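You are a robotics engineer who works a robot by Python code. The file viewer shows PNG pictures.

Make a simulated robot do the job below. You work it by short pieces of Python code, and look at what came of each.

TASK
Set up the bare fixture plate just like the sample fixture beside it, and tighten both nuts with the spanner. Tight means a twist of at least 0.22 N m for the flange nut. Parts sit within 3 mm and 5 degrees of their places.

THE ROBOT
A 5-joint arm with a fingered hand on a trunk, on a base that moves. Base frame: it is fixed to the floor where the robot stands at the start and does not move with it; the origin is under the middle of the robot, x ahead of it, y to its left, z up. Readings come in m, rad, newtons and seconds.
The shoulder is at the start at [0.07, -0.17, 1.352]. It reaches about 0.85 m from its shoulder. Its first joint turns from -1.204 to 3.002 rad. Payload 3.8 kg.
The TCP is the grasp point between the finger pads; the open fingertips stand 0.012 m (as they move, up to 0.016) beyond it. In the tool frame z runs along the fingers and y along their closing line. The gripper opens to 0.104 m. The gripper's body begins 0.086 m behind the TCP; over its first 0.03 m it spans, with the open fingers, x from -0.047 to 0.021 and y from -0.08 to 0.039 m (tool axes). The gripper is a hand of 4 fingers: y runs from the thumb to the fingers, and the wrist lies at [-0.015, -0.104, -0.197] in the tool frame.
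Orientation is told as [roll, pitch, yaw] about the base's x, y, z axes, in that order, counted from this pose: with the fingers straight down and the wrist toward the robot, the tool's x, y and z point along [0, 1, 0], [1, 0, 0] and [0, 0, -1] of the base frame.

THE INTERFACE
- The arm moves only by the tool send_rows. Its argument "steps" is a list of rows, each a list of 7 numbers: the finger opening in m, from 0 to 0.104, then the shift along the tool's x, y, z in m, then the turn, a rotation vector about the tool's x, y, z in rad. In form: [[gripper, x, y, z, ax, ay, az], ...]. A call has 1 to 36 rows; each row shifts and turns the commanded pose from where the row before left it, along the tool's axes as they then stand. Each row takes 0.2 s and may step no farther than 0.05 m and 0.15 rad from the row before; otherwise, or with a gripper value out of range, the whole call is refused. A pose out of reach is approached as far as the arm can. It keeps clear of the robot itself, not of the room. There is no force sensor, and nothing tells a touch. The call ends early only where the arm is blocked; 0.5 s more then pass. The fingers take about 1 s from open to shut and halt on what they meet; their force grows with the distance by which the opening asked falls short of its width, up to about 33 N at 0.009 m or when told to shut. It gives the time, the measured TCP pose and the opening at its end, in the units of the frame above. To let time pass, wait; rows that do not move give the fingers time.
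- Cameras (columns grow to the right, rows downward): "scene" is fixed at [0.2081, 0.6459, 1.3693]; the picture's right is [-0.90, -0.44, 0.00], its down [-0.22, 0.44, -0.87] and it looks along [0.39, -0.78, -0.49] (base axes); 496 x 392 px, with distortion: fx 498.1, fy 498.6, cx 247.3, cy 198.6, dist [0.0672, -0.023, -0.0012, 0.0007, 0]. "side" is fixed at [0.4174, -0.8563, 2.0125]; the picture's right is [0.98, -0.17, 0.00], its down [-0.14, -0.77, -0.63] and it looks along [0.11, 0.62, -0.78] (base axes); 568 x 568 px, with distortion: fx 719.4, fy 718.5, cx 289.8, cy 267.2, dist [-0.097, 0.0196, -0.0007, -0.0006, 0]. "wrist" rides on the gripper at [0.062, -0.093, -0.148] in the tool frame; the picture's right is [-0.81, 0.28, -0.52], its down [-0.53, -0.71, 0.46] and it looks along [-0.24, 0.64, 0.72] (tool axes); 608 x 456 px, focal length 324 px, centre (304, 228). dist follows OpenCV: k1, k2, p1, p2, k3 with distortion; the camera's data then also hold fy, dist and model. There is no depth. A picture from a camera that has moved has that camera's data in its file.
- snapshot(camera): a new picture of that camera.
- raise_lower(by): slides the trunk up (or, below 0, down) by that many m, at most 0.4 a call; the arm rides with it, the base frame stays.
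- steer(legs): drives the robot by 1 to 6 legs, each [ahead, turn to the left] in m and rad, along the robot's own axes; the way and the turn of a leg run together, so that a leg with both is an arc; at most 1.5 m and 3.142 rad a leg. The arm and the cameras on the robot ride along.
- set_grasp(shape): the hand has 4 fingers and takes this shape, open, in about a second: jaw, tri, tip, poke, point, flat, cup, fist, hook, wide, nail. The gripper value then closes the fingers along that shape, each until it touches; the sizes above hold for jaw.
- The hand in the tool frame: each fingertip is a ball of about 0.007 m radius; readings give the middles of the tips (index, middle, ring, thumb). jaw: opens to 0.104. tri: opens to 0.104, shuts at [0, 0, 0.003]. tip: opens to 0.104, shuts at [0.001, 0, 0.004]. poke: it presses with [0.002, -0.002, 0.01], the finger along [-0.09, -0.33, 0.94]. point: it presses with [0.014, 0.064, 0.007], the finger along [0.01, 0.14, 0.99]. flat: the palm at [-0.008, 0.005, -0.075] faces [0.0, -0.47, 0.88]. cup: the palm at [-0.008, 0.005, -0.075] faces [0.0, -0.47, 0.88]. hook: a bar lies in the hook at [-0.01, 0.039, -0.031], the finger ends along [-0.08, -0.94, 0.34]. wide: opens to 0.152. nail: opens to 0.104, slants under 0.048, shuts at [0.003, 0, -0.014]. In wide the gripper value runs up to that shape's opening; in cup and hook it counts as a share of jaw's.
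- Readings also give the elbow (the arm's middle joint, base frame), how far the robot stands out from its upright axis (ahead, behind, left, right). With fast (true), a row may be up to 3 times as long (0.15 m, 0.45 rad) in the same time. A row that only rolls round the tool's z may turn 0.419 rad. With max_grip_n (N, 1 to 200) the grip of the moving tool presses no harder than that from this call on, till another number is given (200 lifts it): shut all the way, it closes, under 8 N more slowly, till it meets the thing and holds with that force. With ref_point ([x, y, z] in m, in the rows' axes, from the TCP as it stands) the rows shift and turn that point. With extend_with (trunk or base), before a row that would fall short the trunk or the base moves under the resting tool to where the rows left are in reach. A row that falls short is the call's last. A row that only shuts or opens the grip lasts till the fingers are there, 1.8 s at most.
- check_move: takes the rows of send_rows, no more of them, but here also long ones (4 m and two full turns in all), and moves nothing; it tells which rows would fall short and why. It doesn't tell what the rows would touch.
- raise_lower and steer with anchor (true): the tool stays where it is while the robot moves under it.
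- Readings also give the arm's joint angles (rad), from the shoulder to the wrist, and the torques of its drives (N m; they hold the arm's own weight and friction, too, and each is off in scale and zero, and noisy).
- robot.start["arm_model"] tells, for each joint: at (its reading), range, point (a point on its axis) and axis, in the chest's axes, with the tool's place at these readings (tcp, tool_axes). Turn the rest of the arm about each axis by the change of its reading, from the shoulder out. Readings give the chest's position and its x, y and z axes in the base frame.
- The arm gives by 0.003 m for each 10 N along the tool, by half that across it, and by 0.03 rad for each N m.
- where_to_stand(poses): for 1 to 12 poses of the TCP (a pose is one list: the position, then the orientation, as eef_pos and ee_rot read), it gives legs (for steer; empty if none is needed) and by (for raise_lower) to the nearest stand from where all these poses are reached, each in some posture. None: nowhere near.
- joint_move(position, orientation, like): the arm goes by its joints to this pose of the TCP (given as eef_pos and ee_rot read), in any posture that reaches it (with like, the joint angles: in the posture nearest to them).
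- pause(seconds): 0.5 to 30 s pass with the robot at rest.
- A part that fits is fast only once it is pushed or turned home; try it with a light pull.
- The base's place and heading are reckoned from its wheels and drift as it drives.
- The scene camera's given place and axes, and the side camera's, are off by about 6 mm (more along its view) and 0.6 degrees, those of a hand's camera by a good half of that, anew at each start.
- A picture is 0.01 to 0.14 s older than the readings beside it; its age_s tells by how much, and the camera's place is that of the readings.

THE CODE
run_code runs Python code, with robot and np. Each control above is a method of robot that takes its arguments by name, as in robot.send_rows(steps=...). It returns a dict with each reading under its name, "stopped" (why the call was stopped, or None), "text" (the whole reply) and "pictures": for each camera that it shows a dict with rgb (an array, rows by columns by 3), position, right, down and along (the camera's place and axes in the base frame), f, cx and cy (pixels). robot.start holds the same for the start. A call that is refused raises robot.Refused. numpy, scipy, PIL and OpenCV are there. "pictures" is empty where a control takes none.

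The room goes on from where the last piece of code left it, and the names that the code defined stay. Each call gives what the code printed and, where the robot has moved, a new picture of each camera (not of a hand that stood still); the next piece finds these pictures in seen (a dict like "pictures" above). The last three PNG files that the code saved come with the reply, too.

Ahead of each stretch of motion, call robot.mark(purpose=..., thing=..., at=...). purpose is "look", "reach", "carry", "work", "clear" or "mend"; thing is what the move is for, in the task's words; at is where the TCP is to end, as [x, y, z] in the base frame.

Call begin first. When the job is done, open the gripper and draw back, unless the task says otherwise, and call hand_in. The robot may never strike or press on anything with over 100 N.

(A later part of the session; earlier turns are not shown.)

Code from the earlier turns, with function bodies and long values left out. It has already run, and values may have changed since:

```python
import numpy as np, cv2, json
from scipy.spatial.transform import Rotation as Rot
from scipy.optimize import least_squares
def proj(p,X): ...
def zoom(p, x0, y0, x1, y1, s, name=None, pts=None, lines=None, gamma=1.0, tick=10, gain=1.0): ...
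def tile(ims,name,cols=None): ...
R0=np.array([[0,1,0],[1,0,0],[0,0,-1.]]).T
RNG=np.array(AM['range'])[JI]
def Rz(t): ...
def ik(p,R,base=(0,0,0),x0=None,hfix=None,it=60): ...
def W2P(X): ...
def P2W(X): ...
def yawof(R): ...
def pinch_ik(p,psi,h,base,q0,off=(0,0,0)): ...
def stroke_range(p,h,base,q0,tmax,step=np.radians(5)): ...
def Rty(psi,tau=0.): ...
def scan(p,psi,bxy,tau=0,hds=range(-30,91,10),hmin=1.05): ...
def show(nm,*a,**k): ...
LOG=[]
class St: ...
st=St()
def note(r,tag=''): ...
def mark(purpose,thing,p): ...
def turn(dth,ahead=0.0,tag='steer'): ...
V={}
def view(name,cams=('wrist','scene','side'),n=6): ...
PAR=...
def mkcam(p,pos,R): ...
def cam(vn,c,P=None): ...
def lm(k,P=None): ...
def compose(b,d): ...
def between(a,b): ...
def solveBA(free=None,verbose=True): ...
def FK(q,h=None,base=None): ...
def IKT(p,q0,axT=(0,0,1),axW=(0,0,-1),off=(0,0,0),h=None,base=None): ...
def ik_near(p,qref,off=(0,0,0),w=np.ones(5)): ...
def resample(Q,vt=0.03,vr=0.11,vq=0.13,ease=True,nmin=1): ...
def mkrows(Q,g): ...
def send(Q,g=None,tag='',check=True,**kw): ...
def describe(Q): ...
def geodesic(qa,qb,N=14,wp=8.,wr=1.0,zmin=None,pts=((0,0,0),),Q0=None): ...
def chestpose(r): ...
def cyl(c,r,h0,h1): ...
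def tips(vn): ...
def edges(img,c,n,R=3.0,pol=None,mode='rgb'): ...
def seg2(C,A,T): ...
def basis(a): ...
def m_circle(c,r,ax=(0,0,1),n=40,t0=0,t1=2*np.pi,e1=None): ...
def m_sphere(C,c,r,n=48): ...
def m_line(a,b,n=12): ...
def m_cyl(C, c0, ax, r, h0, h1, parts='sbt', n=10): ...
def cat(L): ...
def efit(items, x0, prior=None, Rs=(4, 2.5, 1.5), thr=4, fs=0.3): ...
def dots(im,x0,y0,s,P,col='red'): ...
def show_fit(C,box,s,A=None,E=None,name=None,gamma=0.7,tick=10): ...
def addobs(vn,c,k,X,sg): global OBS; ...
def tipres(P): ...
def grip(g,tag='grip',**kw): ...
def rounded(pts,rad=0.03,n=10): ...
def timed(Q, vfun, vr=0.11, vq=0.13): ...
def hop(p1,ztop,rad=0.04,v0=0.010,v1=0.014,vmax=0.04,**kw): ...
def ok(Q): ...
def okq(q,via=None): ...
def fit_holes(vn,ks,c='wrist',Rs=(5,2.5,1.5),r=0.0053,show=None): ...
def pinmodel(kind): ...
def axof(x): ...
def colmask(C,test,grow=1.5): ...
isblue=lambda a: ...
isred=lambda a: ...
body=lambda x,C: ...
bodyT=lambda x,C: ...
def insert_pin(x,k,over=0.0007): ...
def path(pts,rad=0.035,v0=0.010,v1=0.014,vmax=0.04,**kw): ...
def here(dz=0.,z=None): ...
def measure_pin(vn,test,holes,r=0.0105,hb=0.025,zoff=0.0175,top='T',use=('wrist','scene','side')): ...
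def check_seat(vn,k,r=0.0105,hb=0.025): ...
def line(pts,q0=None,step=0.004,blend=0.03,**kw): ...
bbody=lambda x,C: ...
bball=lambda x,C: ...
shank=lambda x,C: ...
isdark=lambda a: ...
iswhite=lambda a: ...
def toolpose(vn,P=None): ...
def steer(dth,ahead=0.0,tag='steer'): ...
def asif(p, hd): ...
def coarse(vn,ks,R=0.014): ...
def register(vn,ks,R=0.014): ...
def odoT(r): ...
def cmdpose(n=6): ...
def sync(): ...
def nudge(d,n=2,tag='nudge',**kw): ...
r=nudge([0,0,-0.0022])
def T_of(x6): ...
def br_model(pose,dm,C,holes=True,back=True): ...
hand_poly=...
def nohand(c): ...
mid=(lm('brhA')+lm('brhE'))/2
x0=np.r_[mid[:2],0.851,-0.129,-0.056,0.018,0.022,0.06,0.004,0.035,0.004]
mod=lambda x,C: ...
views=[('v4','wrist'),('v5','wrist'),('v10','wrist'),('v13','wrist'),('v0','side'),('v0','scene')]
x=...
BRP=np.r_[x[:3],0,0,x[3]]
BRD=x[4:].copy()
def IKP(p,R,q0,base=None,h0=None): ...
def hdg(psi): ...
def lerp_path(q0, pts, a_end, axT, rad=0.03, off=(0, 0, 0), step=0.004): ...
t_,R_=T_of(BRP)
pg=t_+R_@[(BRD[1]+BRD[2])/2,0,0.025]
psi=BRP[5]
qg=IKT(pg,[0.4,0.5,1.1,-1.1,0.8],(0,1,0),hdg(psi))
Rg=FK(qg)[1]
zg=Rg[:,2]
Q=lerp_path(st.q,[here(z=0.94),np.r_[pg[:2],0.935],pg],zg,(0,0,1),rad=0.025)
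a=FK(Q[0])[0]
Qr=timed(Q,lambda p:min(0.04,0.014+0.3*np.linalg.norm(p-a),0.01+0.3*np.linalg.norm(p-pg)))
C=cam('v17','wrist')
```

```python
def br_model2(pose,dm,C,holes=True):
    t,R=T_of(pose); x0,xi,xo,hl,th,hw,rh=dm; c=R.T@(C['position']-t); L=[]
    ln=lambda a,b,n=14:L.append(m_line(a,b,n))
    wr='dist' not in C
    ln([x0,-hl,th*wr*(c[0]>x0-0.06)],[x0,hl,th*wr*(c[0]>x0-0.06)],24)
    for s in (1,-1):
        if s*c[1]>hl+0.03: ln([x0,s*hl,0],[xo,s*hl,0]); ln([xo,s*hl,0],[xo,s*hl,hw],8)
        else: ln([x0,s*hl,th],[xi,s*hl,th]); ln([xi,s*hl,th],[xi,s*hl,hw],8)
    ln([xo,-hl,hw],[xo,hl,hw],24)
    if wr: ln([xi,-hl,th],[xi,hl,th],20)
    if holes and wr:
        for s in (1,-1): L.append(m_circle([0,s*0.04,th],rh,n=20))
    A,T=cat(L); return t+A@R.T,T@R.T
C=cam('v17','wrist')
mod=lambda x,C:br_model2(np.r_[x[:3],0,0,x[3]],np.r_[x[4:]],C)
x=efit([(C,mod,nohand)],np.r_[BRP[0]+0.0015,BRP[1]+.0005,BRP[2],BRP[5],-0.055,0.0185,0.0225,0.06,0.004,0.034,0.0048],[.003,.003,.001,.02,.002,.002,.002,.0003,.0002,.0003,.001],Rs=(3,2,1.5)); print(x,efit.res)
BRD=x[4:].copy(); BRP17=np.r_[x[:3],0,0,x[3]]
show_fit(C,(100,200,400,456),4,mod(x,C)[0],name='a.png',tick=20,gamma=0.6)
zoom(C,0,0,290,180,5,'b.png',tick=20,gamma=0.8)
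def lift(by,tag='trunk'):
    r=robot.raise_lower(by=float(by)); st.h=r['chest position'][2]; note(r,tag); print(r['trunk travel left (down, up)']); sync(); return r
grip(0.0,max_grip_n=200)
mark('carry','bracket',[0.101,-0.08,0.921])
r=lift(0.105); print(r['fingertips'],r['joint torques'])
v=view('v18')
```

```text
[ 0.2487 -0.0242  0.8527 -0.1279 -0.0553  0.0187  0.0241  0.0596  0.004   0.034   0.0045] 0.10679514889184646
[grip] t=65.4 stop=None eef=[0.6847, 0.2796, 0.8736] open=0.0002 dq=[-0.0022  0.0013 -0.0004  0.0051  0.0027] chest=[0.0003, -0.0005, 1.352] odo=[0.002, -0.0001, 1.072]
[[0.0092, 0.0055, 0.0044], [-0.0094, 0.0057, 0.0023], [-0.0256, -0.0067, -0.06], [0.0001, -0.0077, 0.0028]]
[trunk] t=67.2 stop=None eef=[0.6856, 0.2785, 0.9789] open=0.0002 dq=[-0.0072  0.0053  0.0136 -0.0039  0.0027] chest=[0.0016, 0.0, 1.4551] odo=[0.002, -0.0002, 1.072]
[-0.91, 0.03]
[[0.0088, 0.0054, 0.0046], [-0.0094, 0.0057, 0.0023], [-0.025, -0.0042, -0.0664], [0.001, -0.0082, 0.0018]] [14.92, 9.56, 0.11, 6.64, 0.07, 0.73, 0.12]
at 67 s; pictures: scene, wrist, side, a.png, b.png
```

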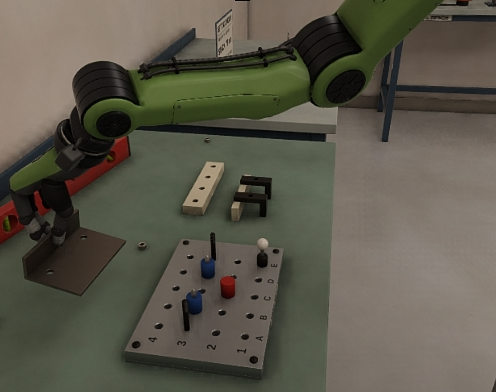

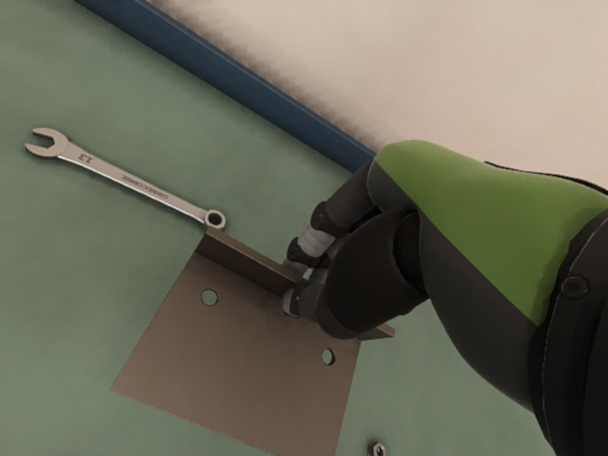

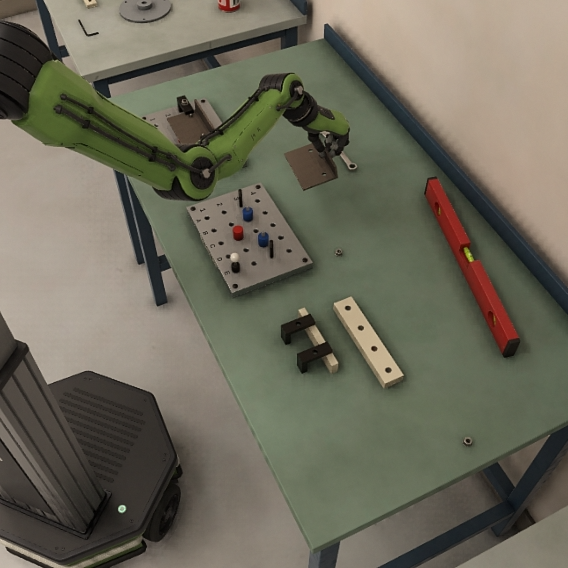

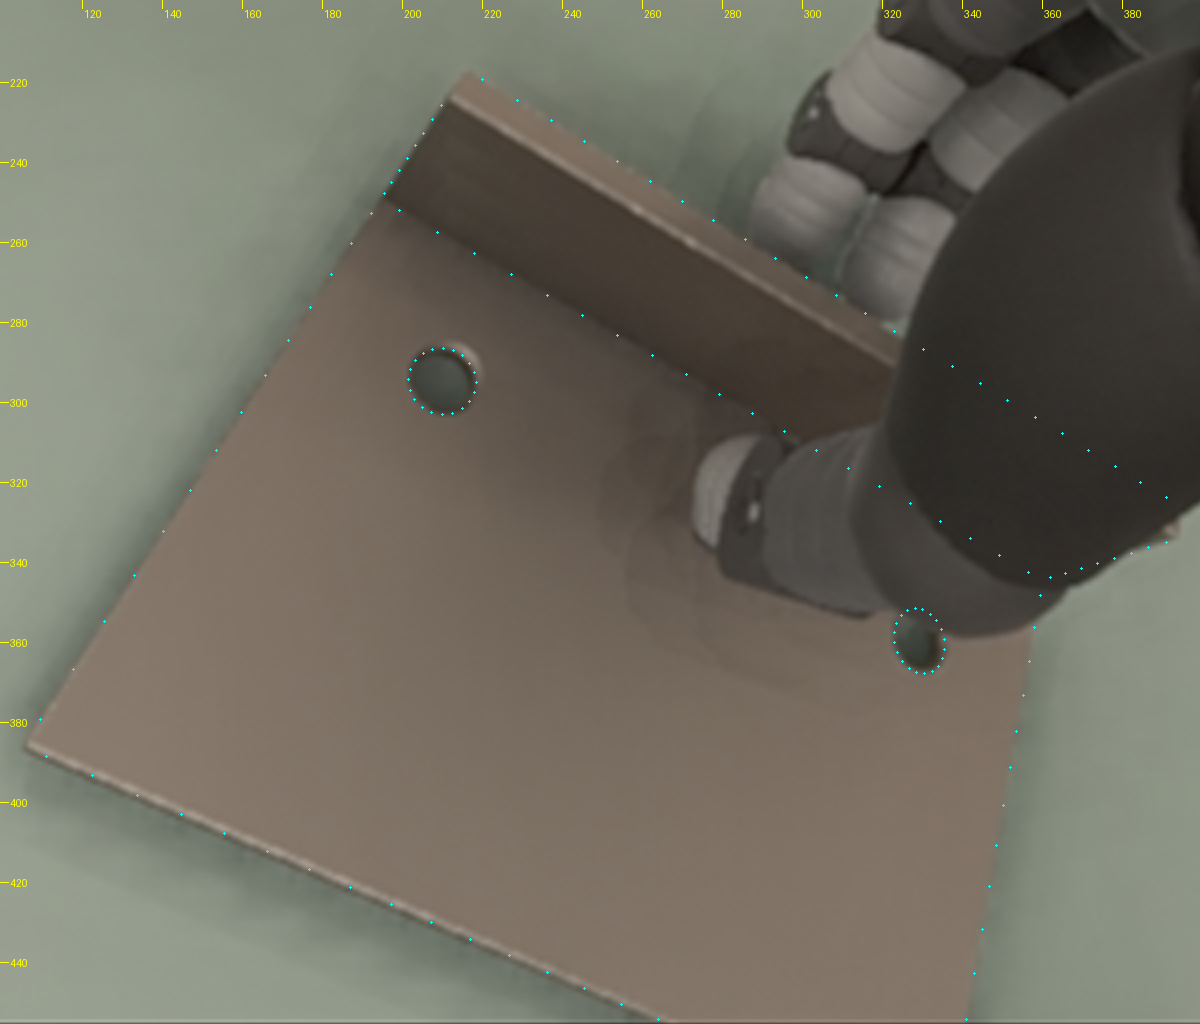

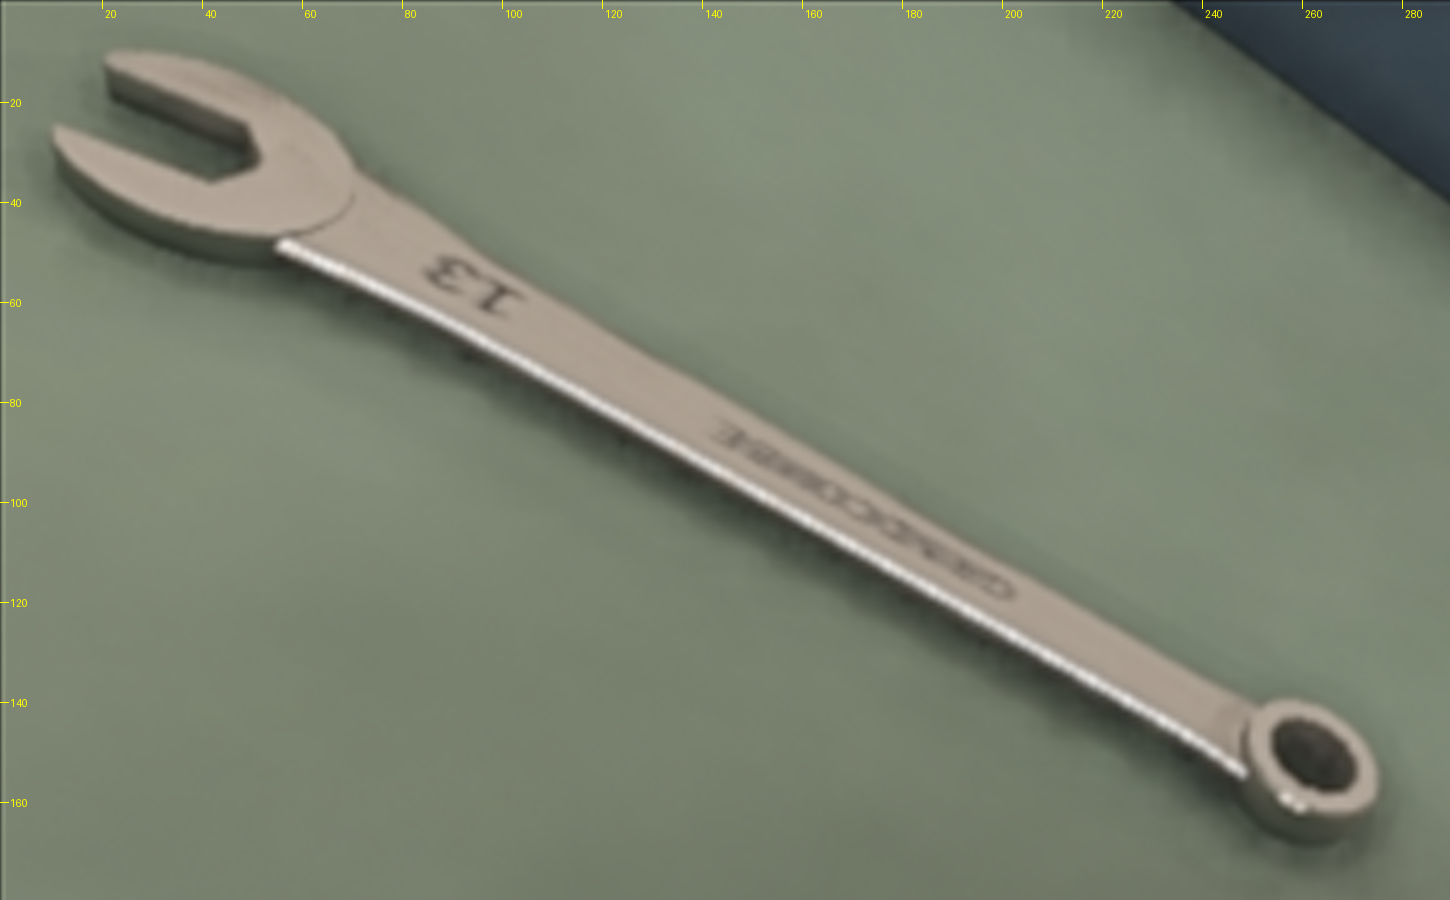

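```python
print(toolpose('v17')[0],toolpose('v18')[0],toolpose('v18')[0]-toolpose('v17')[0])
def fit_br(vn,pose0,cams=('wrist','scene','side'),Rs=(5,3,2,1.2),masks={}):
    mod=lambda x,C:br_model2(x,BRD,C)
    x=efit([(cam(vn,c),mod,nohand if c=='wrist' else masks.get(c)) for c in cams],pose0,[.004]*3+[.06]*3,Rs=Rs)
    p,R=toolpose(vn); t,Rb=T_of(x); print('bracket',x,round(efit.res,2),'in tool',R.T@(t-p),Rot.from_matrix(R0@R.T@Rb).as_rotvec())
    ims=[]
    for c,hw,s in (('wrist',150,2),('scene',60,5),('side',40,7.5)):
        C=cam(vn,c); u,w_=proj(C,t+Rb@[-0.015,0,0.01])[0].astype(int); ims.append(show_fit(C,(u-hw,w_-hw,u+hw,w_+hw),s,mod(x,C)[0],tick=20,gamma=.6))
    tile(ims,'a.png'); return x
x=fit_br('v18',np.r_[BRP17[:2],0.955,0,-0.03,BRP17[5]])
```

```text
[ 0.2692 -0.028   0.8756] [ 0.2695 -0.0304  0.9814] [ 0.0003 -0.0024  0.1058]
bracket [ 0.2512 -0.0275  0.9542 -0.0362 -0.1694 -0.1068] 0.26 in tool [ 0.0005 -0.0187  0.0271] [-0.0213 -0.1663  0.0214]
at 67 s; pictures: a.png
```

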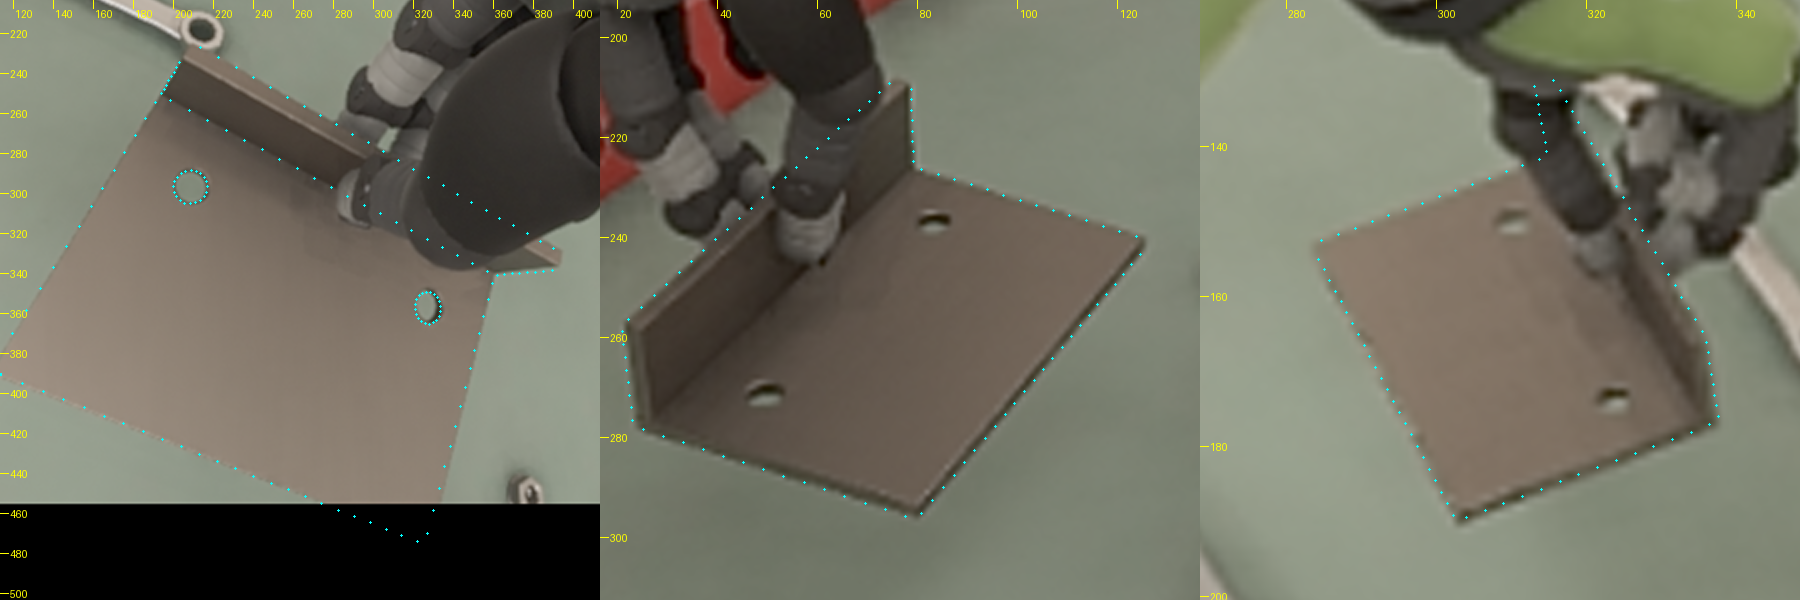

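```python
print(st.r['chest axes'],LOG[-2]['chest axes'])
def inhand(pose,vn=None):
    p,R=FK(st.q) if vn is None else toolpose(vn); t,Rb=T_of(pose); return R.T@(t-p),R.T@Rb
def tool_for(t,Rb,ih): R=Rb@ih[1].T; return np.array(t)-R@ih[0],R
ih=inhand(x,'v18')
for z in [0.8962,0.915]:
    q_,h_=IKP(*tool_for([0.08,-0.08,z],np.eye(3),ih),[-0.18,0.53,1.77,-1.16,0.98]); print(z,q_,h_)
print(st.h)
```

```text
[[0.479, 0.8778, -0.0009], [-0.8778, 0.479, 0.001], [0.0013, 0.0003, 1.0]] [[0.479, 0.8778, -0.0003], [-0.8778, 0.479, 0.0004], [0.0005, 0.0001, 1.0]]
Traceback (most recent call last):
  File "code47", line 8, in <module>
    q_,h_=IKP(*tool_for([0.08,-0.08,z],np.eye(3),ih),[-0.18,0.53,1.77,-1.16,0.98]); print(z,q_,h_)
          ~~~^^^^^^^^^^^^^^^^^^^^^^^^^^^^^^^^^^^^^^^^^^^^^^^^^^^^^^^^^^^^^^^^^^^^^
  File "code44", line 4, in IKP
    x,e=ik(np.array(p,float),R,st.base if base is None else base,np.r_[np.array(q0)[:5]+PAR['qoff'],st.h if h0 is None else h0],it=100); assert e<2e-5,(e,x); return x[:5]-PAR['qoff'],x[5]-PAR['hoff'][0]
                                                                                                                                                ^^^^^^
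AssertionError: (np.float64(0.017397266205649662), array([-0.0803,  0.4419,  1.5506, -1.1348,  0.916 ,  1.4873]))
at 67 s; pictures: none, as the robot has not moved
```

```python
pt,Rt=tool_for([0.08,-0.08,0.915],np.eye(3),ih)
for hd in range(22,46,2):
    x_,e=ik(pt,Rt,(*st.base[:2],np.radians(hd)),np.r_[-0.0,0.4,1.7,-1.3,0.8,1.4]); print(hd,x_.round(3),e>1e-5)
b=st.base[:2]
for hd in range(24,42,3):
    s=f'{hd}: '
    for nm,p,psi,tau,sd_ in [('c1-90',[0.035,-0.345,0.888],-90,0,[-0.1,0.56,1.51,-1.73,2.06,1.44]),('c1-90t',[0.035,-0.345,0.888],-90,-10,[-0.1,0.56,1.51,-1.73,2.06,1.44]),('clE',[0.08,-0.175,0.908],0,0,[0,.3,1.7,-1.1,.5,1.4]),('clEt',[0.08,-0.175,0.908],0,-10,[0,.3,1.7,-1.1,.5,1.4]),('c2+90',[0.035,-0.415,0.888],90,0,[-1.1,1.8,1.3,.9,.8,1.3])]:
        x_,e=ik(np.array(p),Rty(np.radians(psi),np.radians(tau)),(*b,np.radians(hd)),np.array(sd_)); s+=f"{nm} h={x_[5]:.3f} q1={x_[0]:.2f} q6={x_[3]:.2f}{'!' if e>1e-5 else ''} | "
    print(s)
```

```text
22 [ 0.499  0.138  1.962 -2.007  0.369  1.23 ] True
24 [ 0.474  0.176  1.98  -2.007  0.401  1.235] True
26 [ 0.267  0.2    1.845 -1.675  0.472  1.343] False
28 [ 0.173  0.219  1.684 -1.43   0.526  1.42 ] False
30 [ 0.133  0.237  1.542 -1.256  0.57   1.472] False
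32 [ 0.107  0.263  1.51  -1.208  0.615  1.487] True
34 [ 0.078  0.295  1.53  -1.211  0.662  1.487] True
36 [ 0.048  0.328  1.55  -1.212  0.711  1.487] True
38 [ 0.016  0.36   1.569 -1.211  0.763  1.487] True
40 [-0.018  0.393  1.588 -1.209  0.817  1.487] True
42 [-0.055  0.427  1.606 -1.204  0.873  1.487] True
44 [-0.094  0.461  1.623 -1.197  0.932  1.487] True
24: c1-90 h=1.349 q1=-0.01 q6=-2.01! | c1-90t h=1.313 q1=-0.10 q6=-2.01! | clE h=1.443 q1=-0.06 q6=-1.05 | clEt h=1.487 q1=-0.09 q6=-0.78! | c2+90 h=1.299 q1=-1.11 q6=0.89 | 
27: c1-90 h=1.388 q1=-0.06 q6=-1.90 | c1-90t h=1.358 q1=-0.17 q6=-1.88 | clE h=1.463 q1=-0.10 q6=-0.98 | clEt h=1.487 q1=-0.14 q6=-0.76! | c2+90 h=1.313 q1=-1.13 q6=0.89 | 
30: c1-90 h=1.440 q1=-0.10 q6=-1.74 | c1-90t h=1.401 q1=-0.23 q6=-1.75 | clE h=1.477 q1=-0.14 q6=-0.93 | clEt h=1.487 q1=-0.20 q6=-0.74! | c2+90 h=1.325 q1=-1.14 q6=0.90 | 
33: c1-90 h=1.483 q1=-0.11 q6=-1.59 | c1-90t h=1.438 q1=-0.27 q6=-1.63 | clE h=1.486 q1=-0.19 q6=-0.89 | clEt h=1.487 q1=-0.25 q6=-0.72! | c2+90 h=1.335 q1=-1.15 q6=0.92! | 
36: c1-90 h=1.487 q1=-0.16 q6=-1.58! | c1-90t h=1.472 q1=-0.29 q6=-1.52 | clE h=1.487 q1=-0.24 q6=-0.88! | clEt h=1.487 q1=-0.31 q6=-0.69! | c2+90 h=1.344 q1=-1.15 q6=0.94! | 
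39: c1-90 h=1.487 q1=-0.20 q6=-1.58! | c1-90t h=1.487 q1=-0.32 q6=-1.47! | clE h=1.487 q1=-0.30 q6=-0.87! | clEt h=1.487 q1=-0.37 q6=-0.66! | c2+90 h=1.352 q1=-1.15 q6=0.96! |
at 67 s; pictures: none, as the robot has not moved
```

```python
steer((np.radians(28.7)-st.base[2])/1.01); sync(); print(st.r['chest axes'],st.r['fingertips'])
st.h=st.r['chest position'][2]
v=view('v19')
p,R=toolpose('v19'); 
def pose6(t,Rb):
    yw=np.arctan2(Rb[1,0]-Rb[0,1],Rb[0,0]+Rb[1,1]); rv=Rot.from_matrix(Rb@Rz(-yw)).as_rotvec(); return np.r_[t,rv[:2],yw+rv[2]]
x=fit_br('v19',pose6(p+R@ih[0],R@ih[1]))
```

```text
odometry step [ 0.0001  0.0005 -0.2625]
[steer] t=68.7 stop=None eef=[0.7331, 0.0923, 0.9801] open=0.0002 dq=[ 0.002  0.     0.    -0.002  0.   ] chest=[0.0012, 0.0003, 1.4551] odo=[-0.001, -0.0021, 0.81]
[[0.6904, 0.7234, -0.001], [-0.7234, 0.6904, 0.0004], [0.001, 0.0005, 1.0]] [[0.0088, 0.0054, 0.0046], [-0.0095, 0.0058, 0.003], [-0.025, -0.0042, -0.0664], [0.001, -0.0082, 0.0018]]
bracket [ 0.2428 -0.2151  0.9551 -0.0748 -0.1654 -0.3737] 0.46 in tool [ 0.0007 -0.019   0.0271] [-0.0132 -0.1754  0.0179]
at 69 s; pictures: scene, wrist, side, a.png
```

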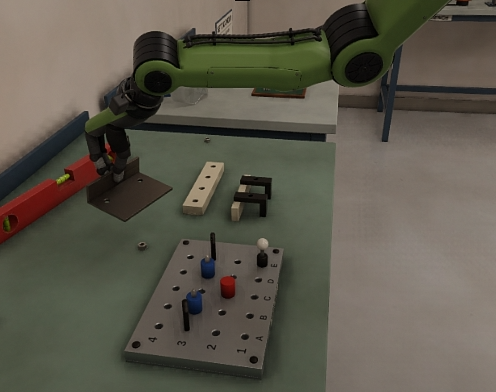

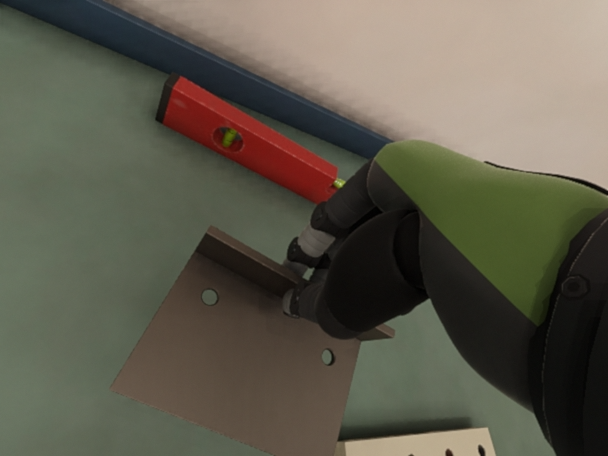

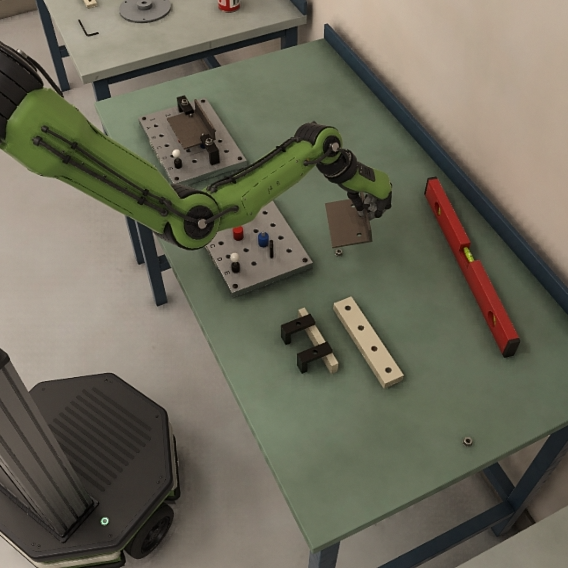

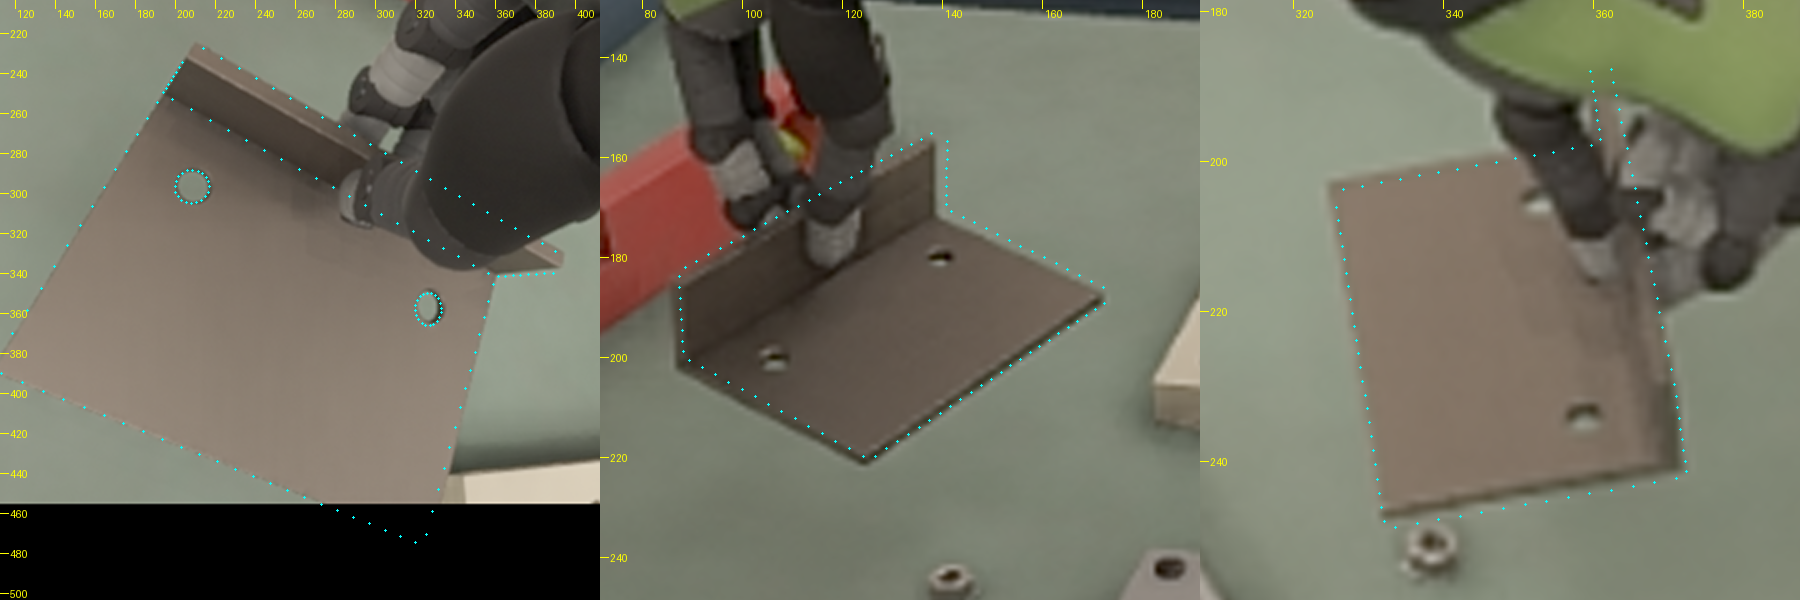

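```python
xw=fit_br('v19',x,('wrist',),Rs=(2,1.2)); ih=inhand(xw,'v19')
xf=fit_br('v19',x+[0,0.005,0,0,0,0.007],('scene','side'),Rs=(2.5,1.5,1.0))
def shift_stand(p_model,p_true):
    b0=PAR['S%d'%st.stand]; d=np.array(p_true[:2])-p_model[:2]; r=p_model[:2]-b0[:2]; th=(r[0]*d[1]-r[1]*d[0])/(r@r)
    st.base=b0+np.r_[d-th*np.array([-r[1],r[0]]),th]; PAR['S%d'%st.stand]=st.base.copy(); print('shift',d,np.degrees(st.base[2]))
shift_stand(xw,xf)
for z in [0.8962,0.92]:
    print(z,IKP(*tool_for([0.08,-0.08,z],np.eye(3),ih),[0.15,0.22,1.6,-1.3,0.55]))
def br_pose_q(t,q0,ih):
    # holes' line level and along v; the tilt about that line is what the arm gives
    q=IKT(t,q0,ih[1][:,1],(0,1,0),ih[0]); Rb=FK(q)[1]@ih[1]; return q,np.degrees(np.arcsin(Rb[2,0]))
for z in [0.94,0.92,0.91,0.8962]: print(z,br_pose_q([0.08,-0.08,z],[0.15,0.22,1.6,-1.3,0.55],ih))
```

```text
bracket [ 0.2427 -0.2152  0.9559 -0.0785 -0.1434 -0.3733] 0.24 in tool [ 0.0006 -0.019   0.0262] [-0.0249 -0.1563  0.0184]
bracket [ 0.2438 -0.2109  0.9541 -0.0696 -0.1453 -0.3603] 0.15 in tool [ 0.005  -0.0196  0.0281] [-0.0169 -0.1547  0.0313]
shift [0.0011 0.0043] 29.107618941768543
0.8962 (array([ 0.1388,  0.2308,  1.6095, -1.3156,  0.5528]), np.float64(1.431133351830828))
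0.92 (array([ 0.1388,  0.2308,  1.6095, -1.3156,  0.5528]), np.float64(1.4549333256349972))
0.94 (array([ 0.1352,  0.2394,  1.6806, -1.3695,  0.556 ]), np.float64(0.9120048032868635))
0.92 (array([ 0.1388,  0.2307,  1.6089, -1.3151,  0.5528]), np.float64(-0.007519645324799931))
0.91 (array([ 0.142 ,  0.2264,  1.5713, -1.2875,  0.551 ]), np.float64(-0.45822131905159685))
0.8962 (array([ 0.1481,  0.2205,  1.5173, -1.2487,  0.5482]), np.float64(-1.0703631830500824))
at 69 s; pictures: a.png
```

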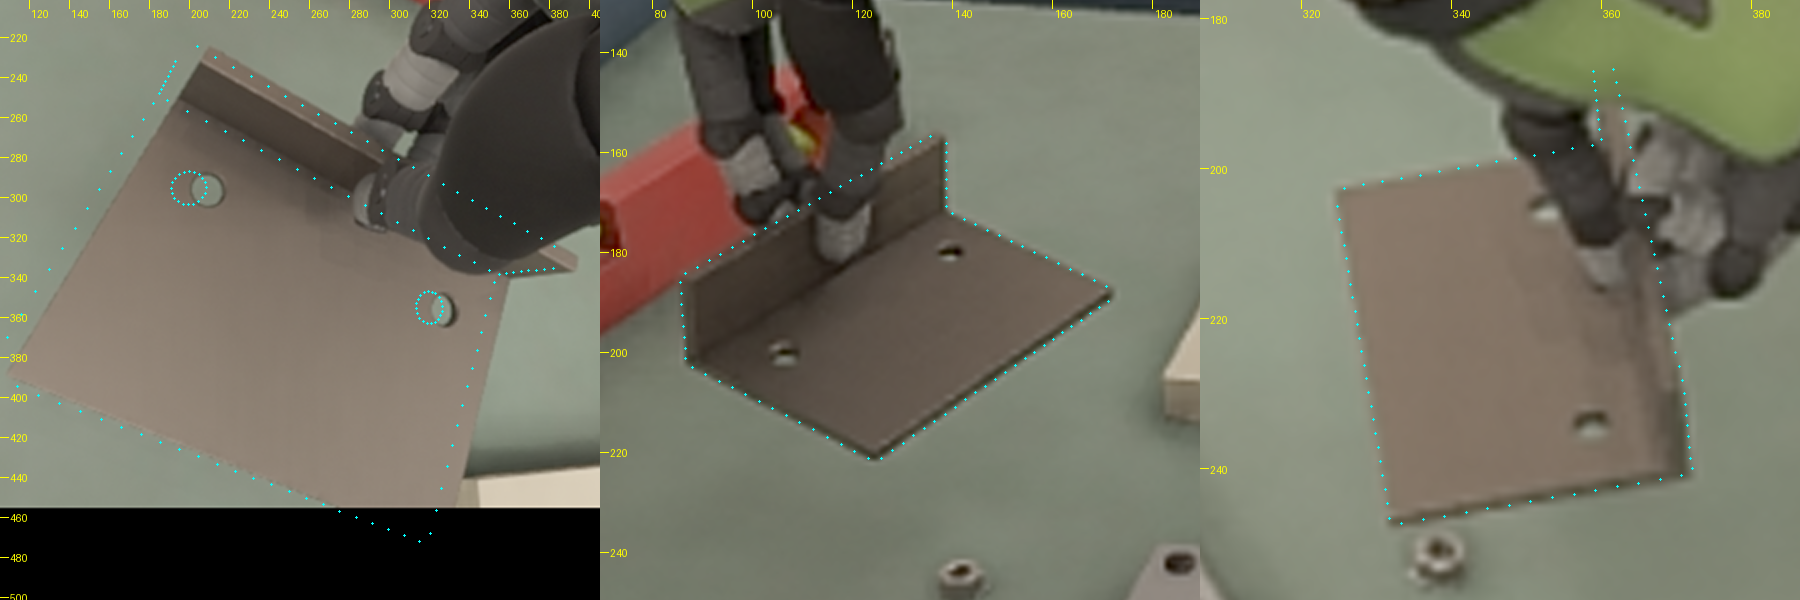

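```python
qe,_=br_pose_q([0.08,-0.08,0.919],[0.15,0.22,1.6,-1.3,0.55],ih); Re=FK(qe)[1]
Q=lerp_path(st.q,[[0.08,-0.08,0.952],[0.08,-0.08,0.919]],-(Re@ih[1])[:,2],-ih[1][:,2],rad=0.02,off=ih[0]); a=FK(Q[0])[0]; b_=FK(Q[-1])[0]
Qr=timed(Q,lambda p:min(0.028,0.012+0.25*np.linalg.norm(p-a),0.008+0.25*np.linalg.norm(p-b_)),vr=0.07)
for q in Qr: p,R=FK(q); print(pose6(p+R@ih[0],R@ih[1]).round(3))
r=send(Qr,tag='carry bracket'); print(r['fingertips'])
v=view('v20')
p,R=toolpose('v20'); xw=fit_br('v20',pose6(p+R@ih[0],R@ih[1]),('wrist',),Rs=(3,2,1.2))
```

```text
[ 0.239 -0.207  0.956 -0.075 -0.14  -0.363]
[ 0.227 -0.197  0.956 -0.071 -0.131 -0.351]
[ 0.212 -0.186  0.955 -0.064 -0.119 -0.331]
[ 0.193 -0.17   0.955 -0.056 -0.104 -0.3  ]
[ 0.173 -0.154  0.954 -0.048 -0.088 -0.258]
[ 0.152 -0.137  0.954 -0.039 -0.072 -0.21 ]
[ 0.132 -0.121  0.953 -0.03  -0.055 -0.155]
[ 0.114 -0.107  0.953 -0.023 -0.042 -0.104]
[ 0.1   -0.096  0.952 -0.017 -0.03  -0.059]
[ 0.088 -0.086  0.95  -0.012 -0.021 -0.018]
[ 0.081 -0.081  0.94  -0.007 -0.012  0.007]
[ 0.08  -0.08   0.93  -0.003 -0.006  0.006]
[ 0.08  -0.08   0.922 -0.001 -0.001  0.002]
[ 0.08  -0.08   0.919  0.     0.001  0.   ]
[carry bracket] t=72.4 stop=None eef=[0.5428, 0.1766, 0.9409] open=0.0002 dq=[-0.0011 -0.0003  0.0018 -0.0016 -0.0006] chest=[0.0, -0.0006, 1.4557] odo=[-0.001, -0.0022, 0.811]
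[[0.0079, 0.0054, 0.004], [-0.0095, 0.0058, 0.003], [-0.025, -0.0042, -0.0664], [0.001, -0.0082, 0.0018]]
bracket [ 0.0798 -0.0807  0.9186 -0.0242 -0.0292 -0.0276] 0.16 in tool [-0.     -0.0185  0.0265] [-0.0457 -0.1882 -0.0112]
at 72 s; pictures: scene, wrist, side, a.png
```

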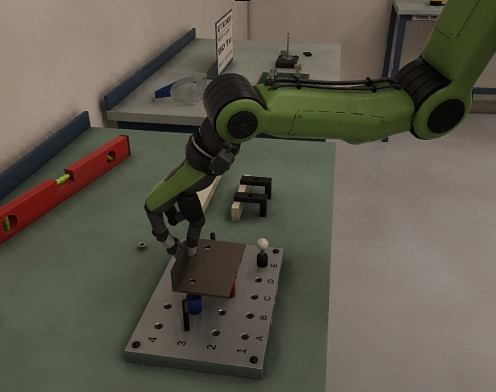

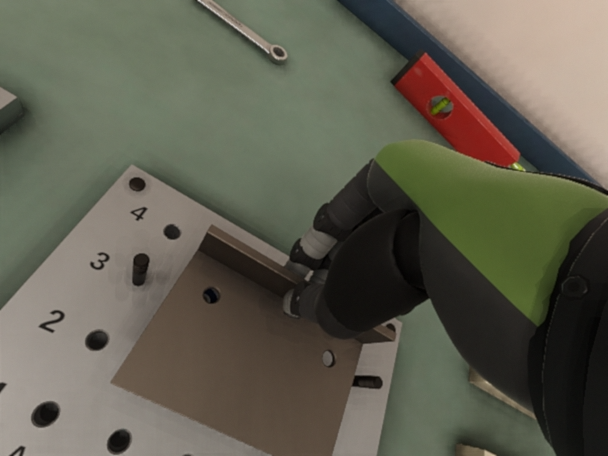

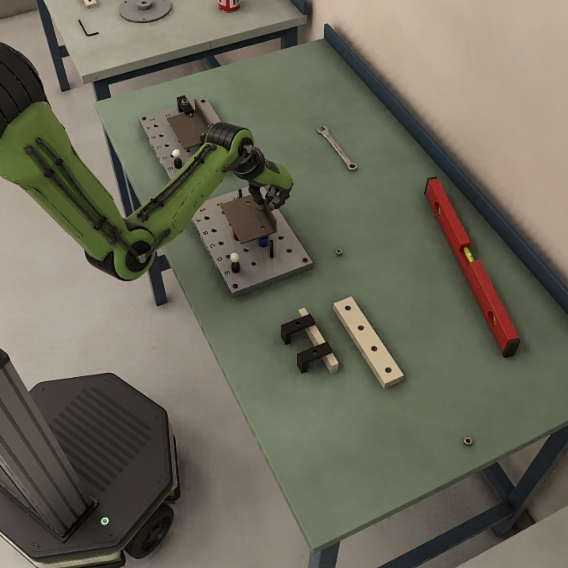

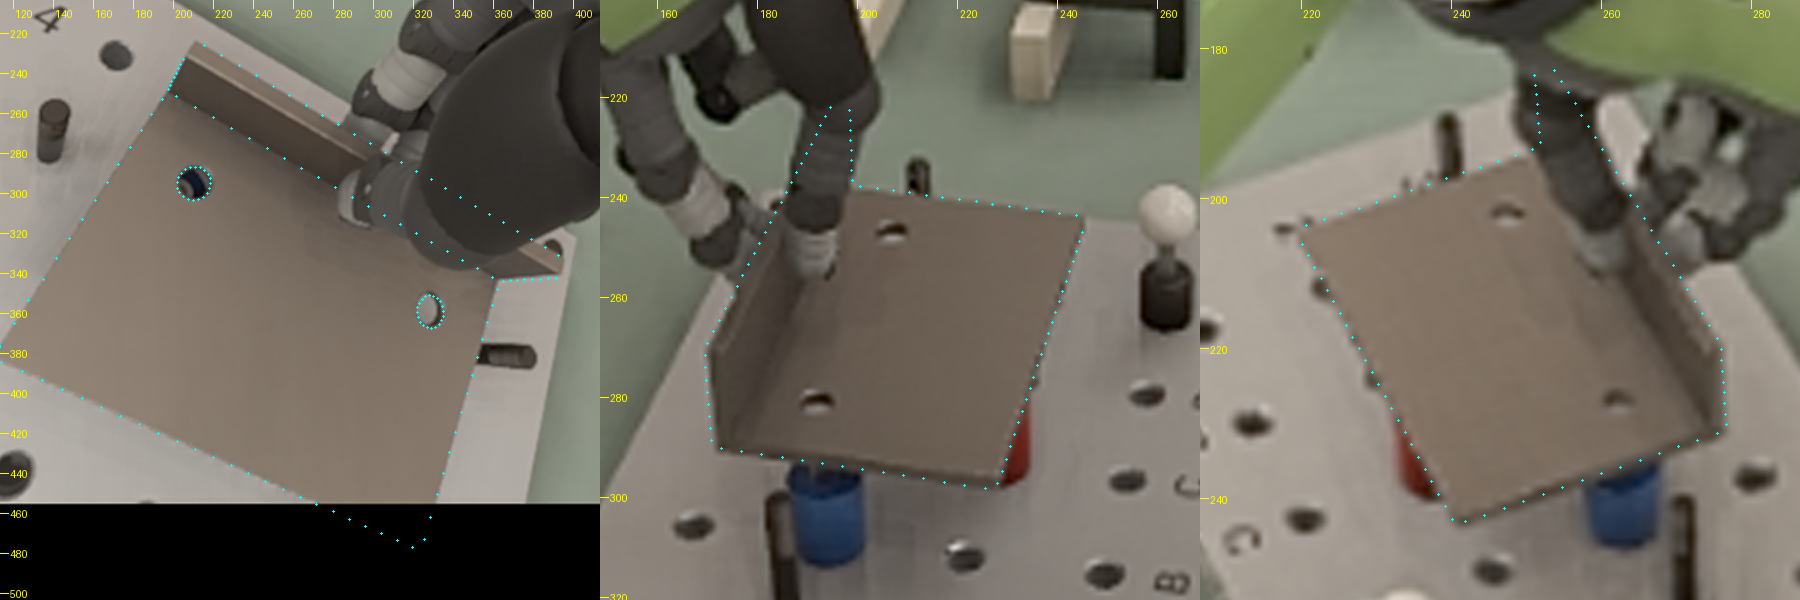

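```python
V['v20']['h']=st.h=1.4557
register('v20',['A1','A2','A4','B1'],R=0.005)
C=cam('v20','wrist'); print(proj(C,lm('stA')),PAR['Dv20'])
p,R=toolpose('v20'); xw=fit_br('v20',xw,('wrist',),Rs=(2,1.2))
xf=fit_br('v20',xw,('scene','side'),Rs=(2,1.2))
x=fit_br('v20',xw,Rs=(2,1.2))
for nm,xx in (('w',xw),('f',xf),('all',x)):
    t,Rb=T_of(xx); print(nm,t+Rb@[0,0.04,0],t+Rb@[0,-0.04,0])
```

```text
coarse (np.float32(109.17218), np.float64(0.0), np.float64(0.0))
{'A1': ((np.float64(0.35), np.float64(0.37)), False), 'A2': ((np.float64(0.53), np.float64(0.38)), True), 'A4': ((np.float64(1.09), np.float64(0.3)), True), 'B1': ((np.float64(0.19), np.float64(0.18)), False)}
chi2 99.7 516 {('v0', 'side'): 0.43, ('v0', 'scene'): 0.42, ('v0', 'wrist'): 0.43, ('v1', 'wrist'): 0.41, ('v2', 'wrist'): 0.07, ('v4', 'wrist'): 0.57, ('v5', 'wrist'): 0.49, ('v7', 'wrist'): 0.35, ('v8', 'wrist'): 0.42, ('v10', 'wrist'): 0.33, ('v11', 'wrist'): 0.7, ('v13', 'wrist'): 0.5, ('v14', 'wrist'): 0.19, ('v20', 'wrist'): 0.68}
mount [-0.0005  0.0004 -0.0001  0.0014  0.0002  0.0001] qoff [-0.0005 -0.0001  0.0009 -0.0004 -0.0001] hoff [0.0001] zp [0.87] stand [-0.4676 -0.0897  0.5085]
[[140.598  259.4896]] [-0.     -0.     -0.0005 -0.0007  0.0002  0.0004]
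bracket [ 0.0792 -0.0809  0.9184 -0.0253 -0.029  -0.027 ] 0.16 in tool [-0.0001 -0.0184  0.0267] [-0.046  -0.1886 -0.0116]
bracket [ 0.0793 -0.0804  0.9177 -0.0271 -0.0147 -0.0205] 0.25 in tool [ 0.0004 -0.0183  0.0273] [-0.0487 -0.1741 -0.0054]
bracket [ 0.0793 -0.0809  0.9181 -0.0258 -0.025  -0.0262] 0.28 in tool [-0.0001 -0.0183  0.0269] [-0.0467 -0.1846 -0.0109]
w [ 0.0803 -0.0409  0.9174] [ 0.0781 -0.1209  0.9193]
f [ 0.0801 -0.0404  0.9166] [ 0.0784 -0.1204  0.9188]
all [ 0.0803 -0.0409  0.9171] [ 0.0782 -0.1209  0.9191]
at 72 s; pictures: a.png
```

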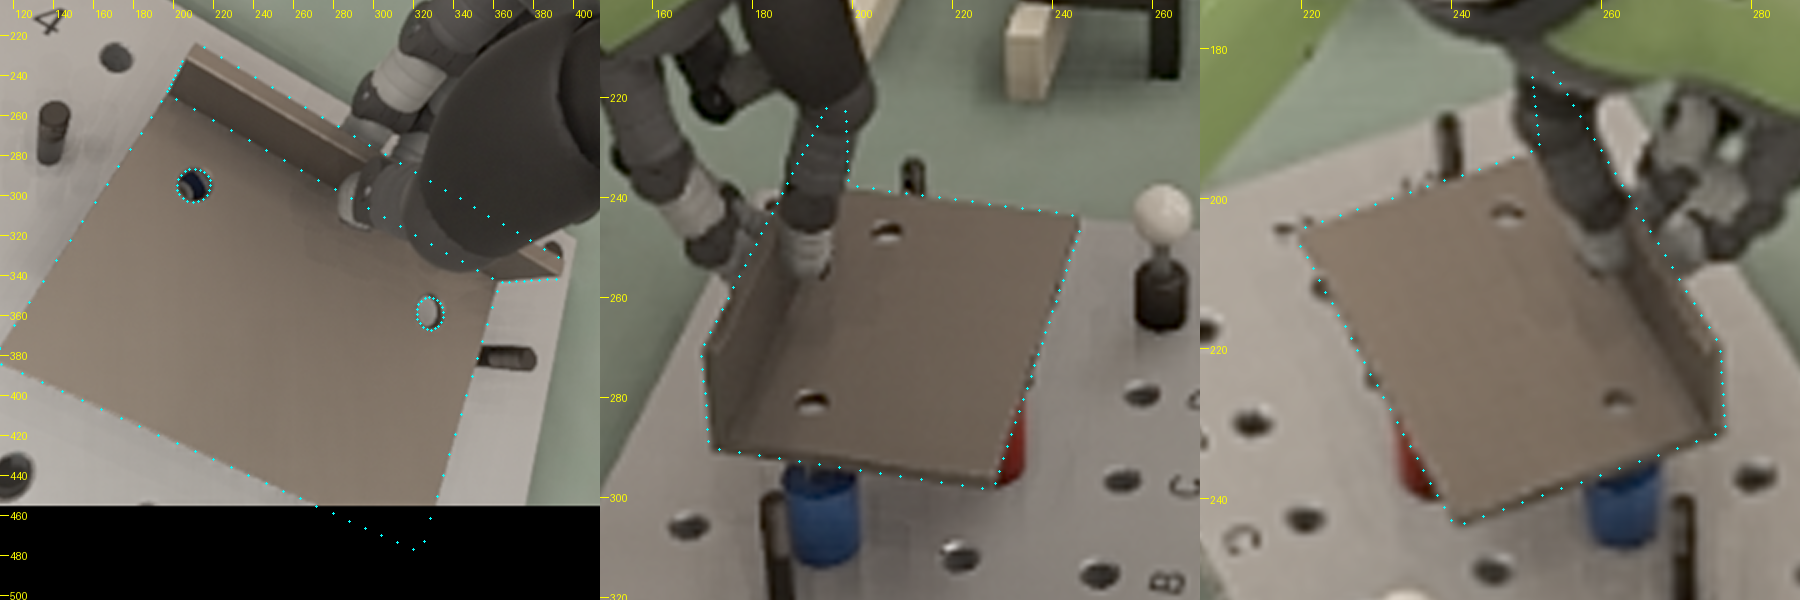

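```python
xm=0.6*xw+0.4*xf; ih=inhand(xm)
def obj_q(t,yaw,q0,ih,wt=(1,1),tilt=(0,0),wy=30):
    def f(q):
        p,R=FK(q); x_=pose6(p+R@ih[0],R@ih[1]); dy=(x_[5]-yaw+np.pi)%(2*np.pi)-np.pi; return np.r_[(x_[:3]-t)*3000,dy*wy,wt[0]*(x_[3]-tilt[0]),wt[1]*(x_[4]-tilt[1])]
    return least_squares(f,q0,bounds=(RNG[:,0]+.01,RNG[:,1]-.01),xtol=1e-12,ftol=1e-12).x
def objpose(q,ih): p,R=FK(q); return pose6(p+R@ih[0],R@ih[1])
q1=obj_q([0.08,-0.08,0.912],0,st.q,ih); Qr=[st.q+(q1-st.q)*s for s in (0.3,0.7,1.0)]
for z in [0.9085,0.905,0.9015,0.898,0.8965,0.8958]: Qr.append(obj_q([0.08,-0.08,z],0,Qr[-1],ih))
for q in Qr: print(objpose(q,ih),q)
```

```text
[ 0.0795 -0.0805  0.9163 -0.0287 -0.0219 -0.0171] [ 0.1415  0.2285  1.5965 -1.3071  0.5439]
[ 0.0798 -0.0802  0.9138 -0.0323 -0.02   -0.0073] [ 0.1447  0.226   1.5848 -1.2999  0.5322]
[ 0.08   -0.08    0.912  -0.035  -0.0187 -0.    ] [ 0.1471  0.2242  1.5761 -1.2946  0.5234]
[ 0.08   -0.08    0.9085 -0.0338 -0.0181 -0.    ] [ 0.1466  0.223   1.5645 -1.2825  0.5238]
[ 0.08   -0.08    0.905  -0.0327 -0.0176 -0.    ] [ 0.1462  0.2218  1.5528 -1.2704  0.5241]
[ 0.08   -0.08    0.9015 -0.0315 -0.017  -0.    ] [ 0.146   0.2206  1.5409 -1.2582  0.5243]
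[ 0.08   -0.08    0.898  -0.0304 -0.0164 -0.    ] [ 0.1459  0.2194  1.5289 -1.2461  0.5245]
[ 0.08   -0.08    0.8965 -0.0299 -0.0162 -0.    ] [ 0.1459  0.2189  1.5237 -1.2408  0.5246]
[ 0.08   -0.08    0.8958 -0.0297 -0.0161 -0.    ] [ 0.1459  0.2187  1.5212 -1.2384  0.5247]
at 72 s; pictures: none, as the robot has not moved
```

```python
r=send(Qr[:-1],tag='seat bracket'); print(r['fingertips'],r['joint torques'],LOG[-2]['joint torques'])
v=view('v21')
xw=fit_br('v21',np.r_[0.08,-0.08,0.8965,-0.01,-0.01,0],('wrist',),Rs=(3,2,1.2))
xf=fit_br('v21',xw,('scene','side'),Rs=(2,1.2))
zoom(v['wrist'],120,200,400,400,4.5,'b.png',gamma=0.7,tick=20)
```

```text
[seat bracket] t=74.3 stop=None eef=[0.5422, 0.1776, 0.9202] open=0.0002 dq=[-0.0029  0.0011  0.0053 -0.0052  0.0024] chest=[-0.0004, -0.0007, 1.4558] odo=[-0.001, -0.0022, 0.811]
[[0.0079, 0.0054, 0.004], [-0.0083, 0.0066, 0.0048], [-0.025, -0.0042, -0.0664], [0.001, -0.0082, 0.0018]] [9.02, 3.11, -0.06, 5.93, 0.09, 0.49, 0.1] [10.5, 3.6, -0.04, 7.09, 0.08, 0.65, 0.08]
bracket [ 0.0793 -0.0805  0.8978 -0.0033 -0.0062  0.0163] 0.18 in tool [ 0.0004 -0.0186  0.0266] [-0.0222 -0.1735  0.0126]
bracket [ 0.0791 -0.0792  0.8972 -0.0087  0.0089  0.0197] 0.2 in tool [ 0.0017 -0.0187  0.0272] [-0.0277 -0.1583  0.0153]
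at 74 s; pictures: scene, wrist, side, a.png, b.png
```

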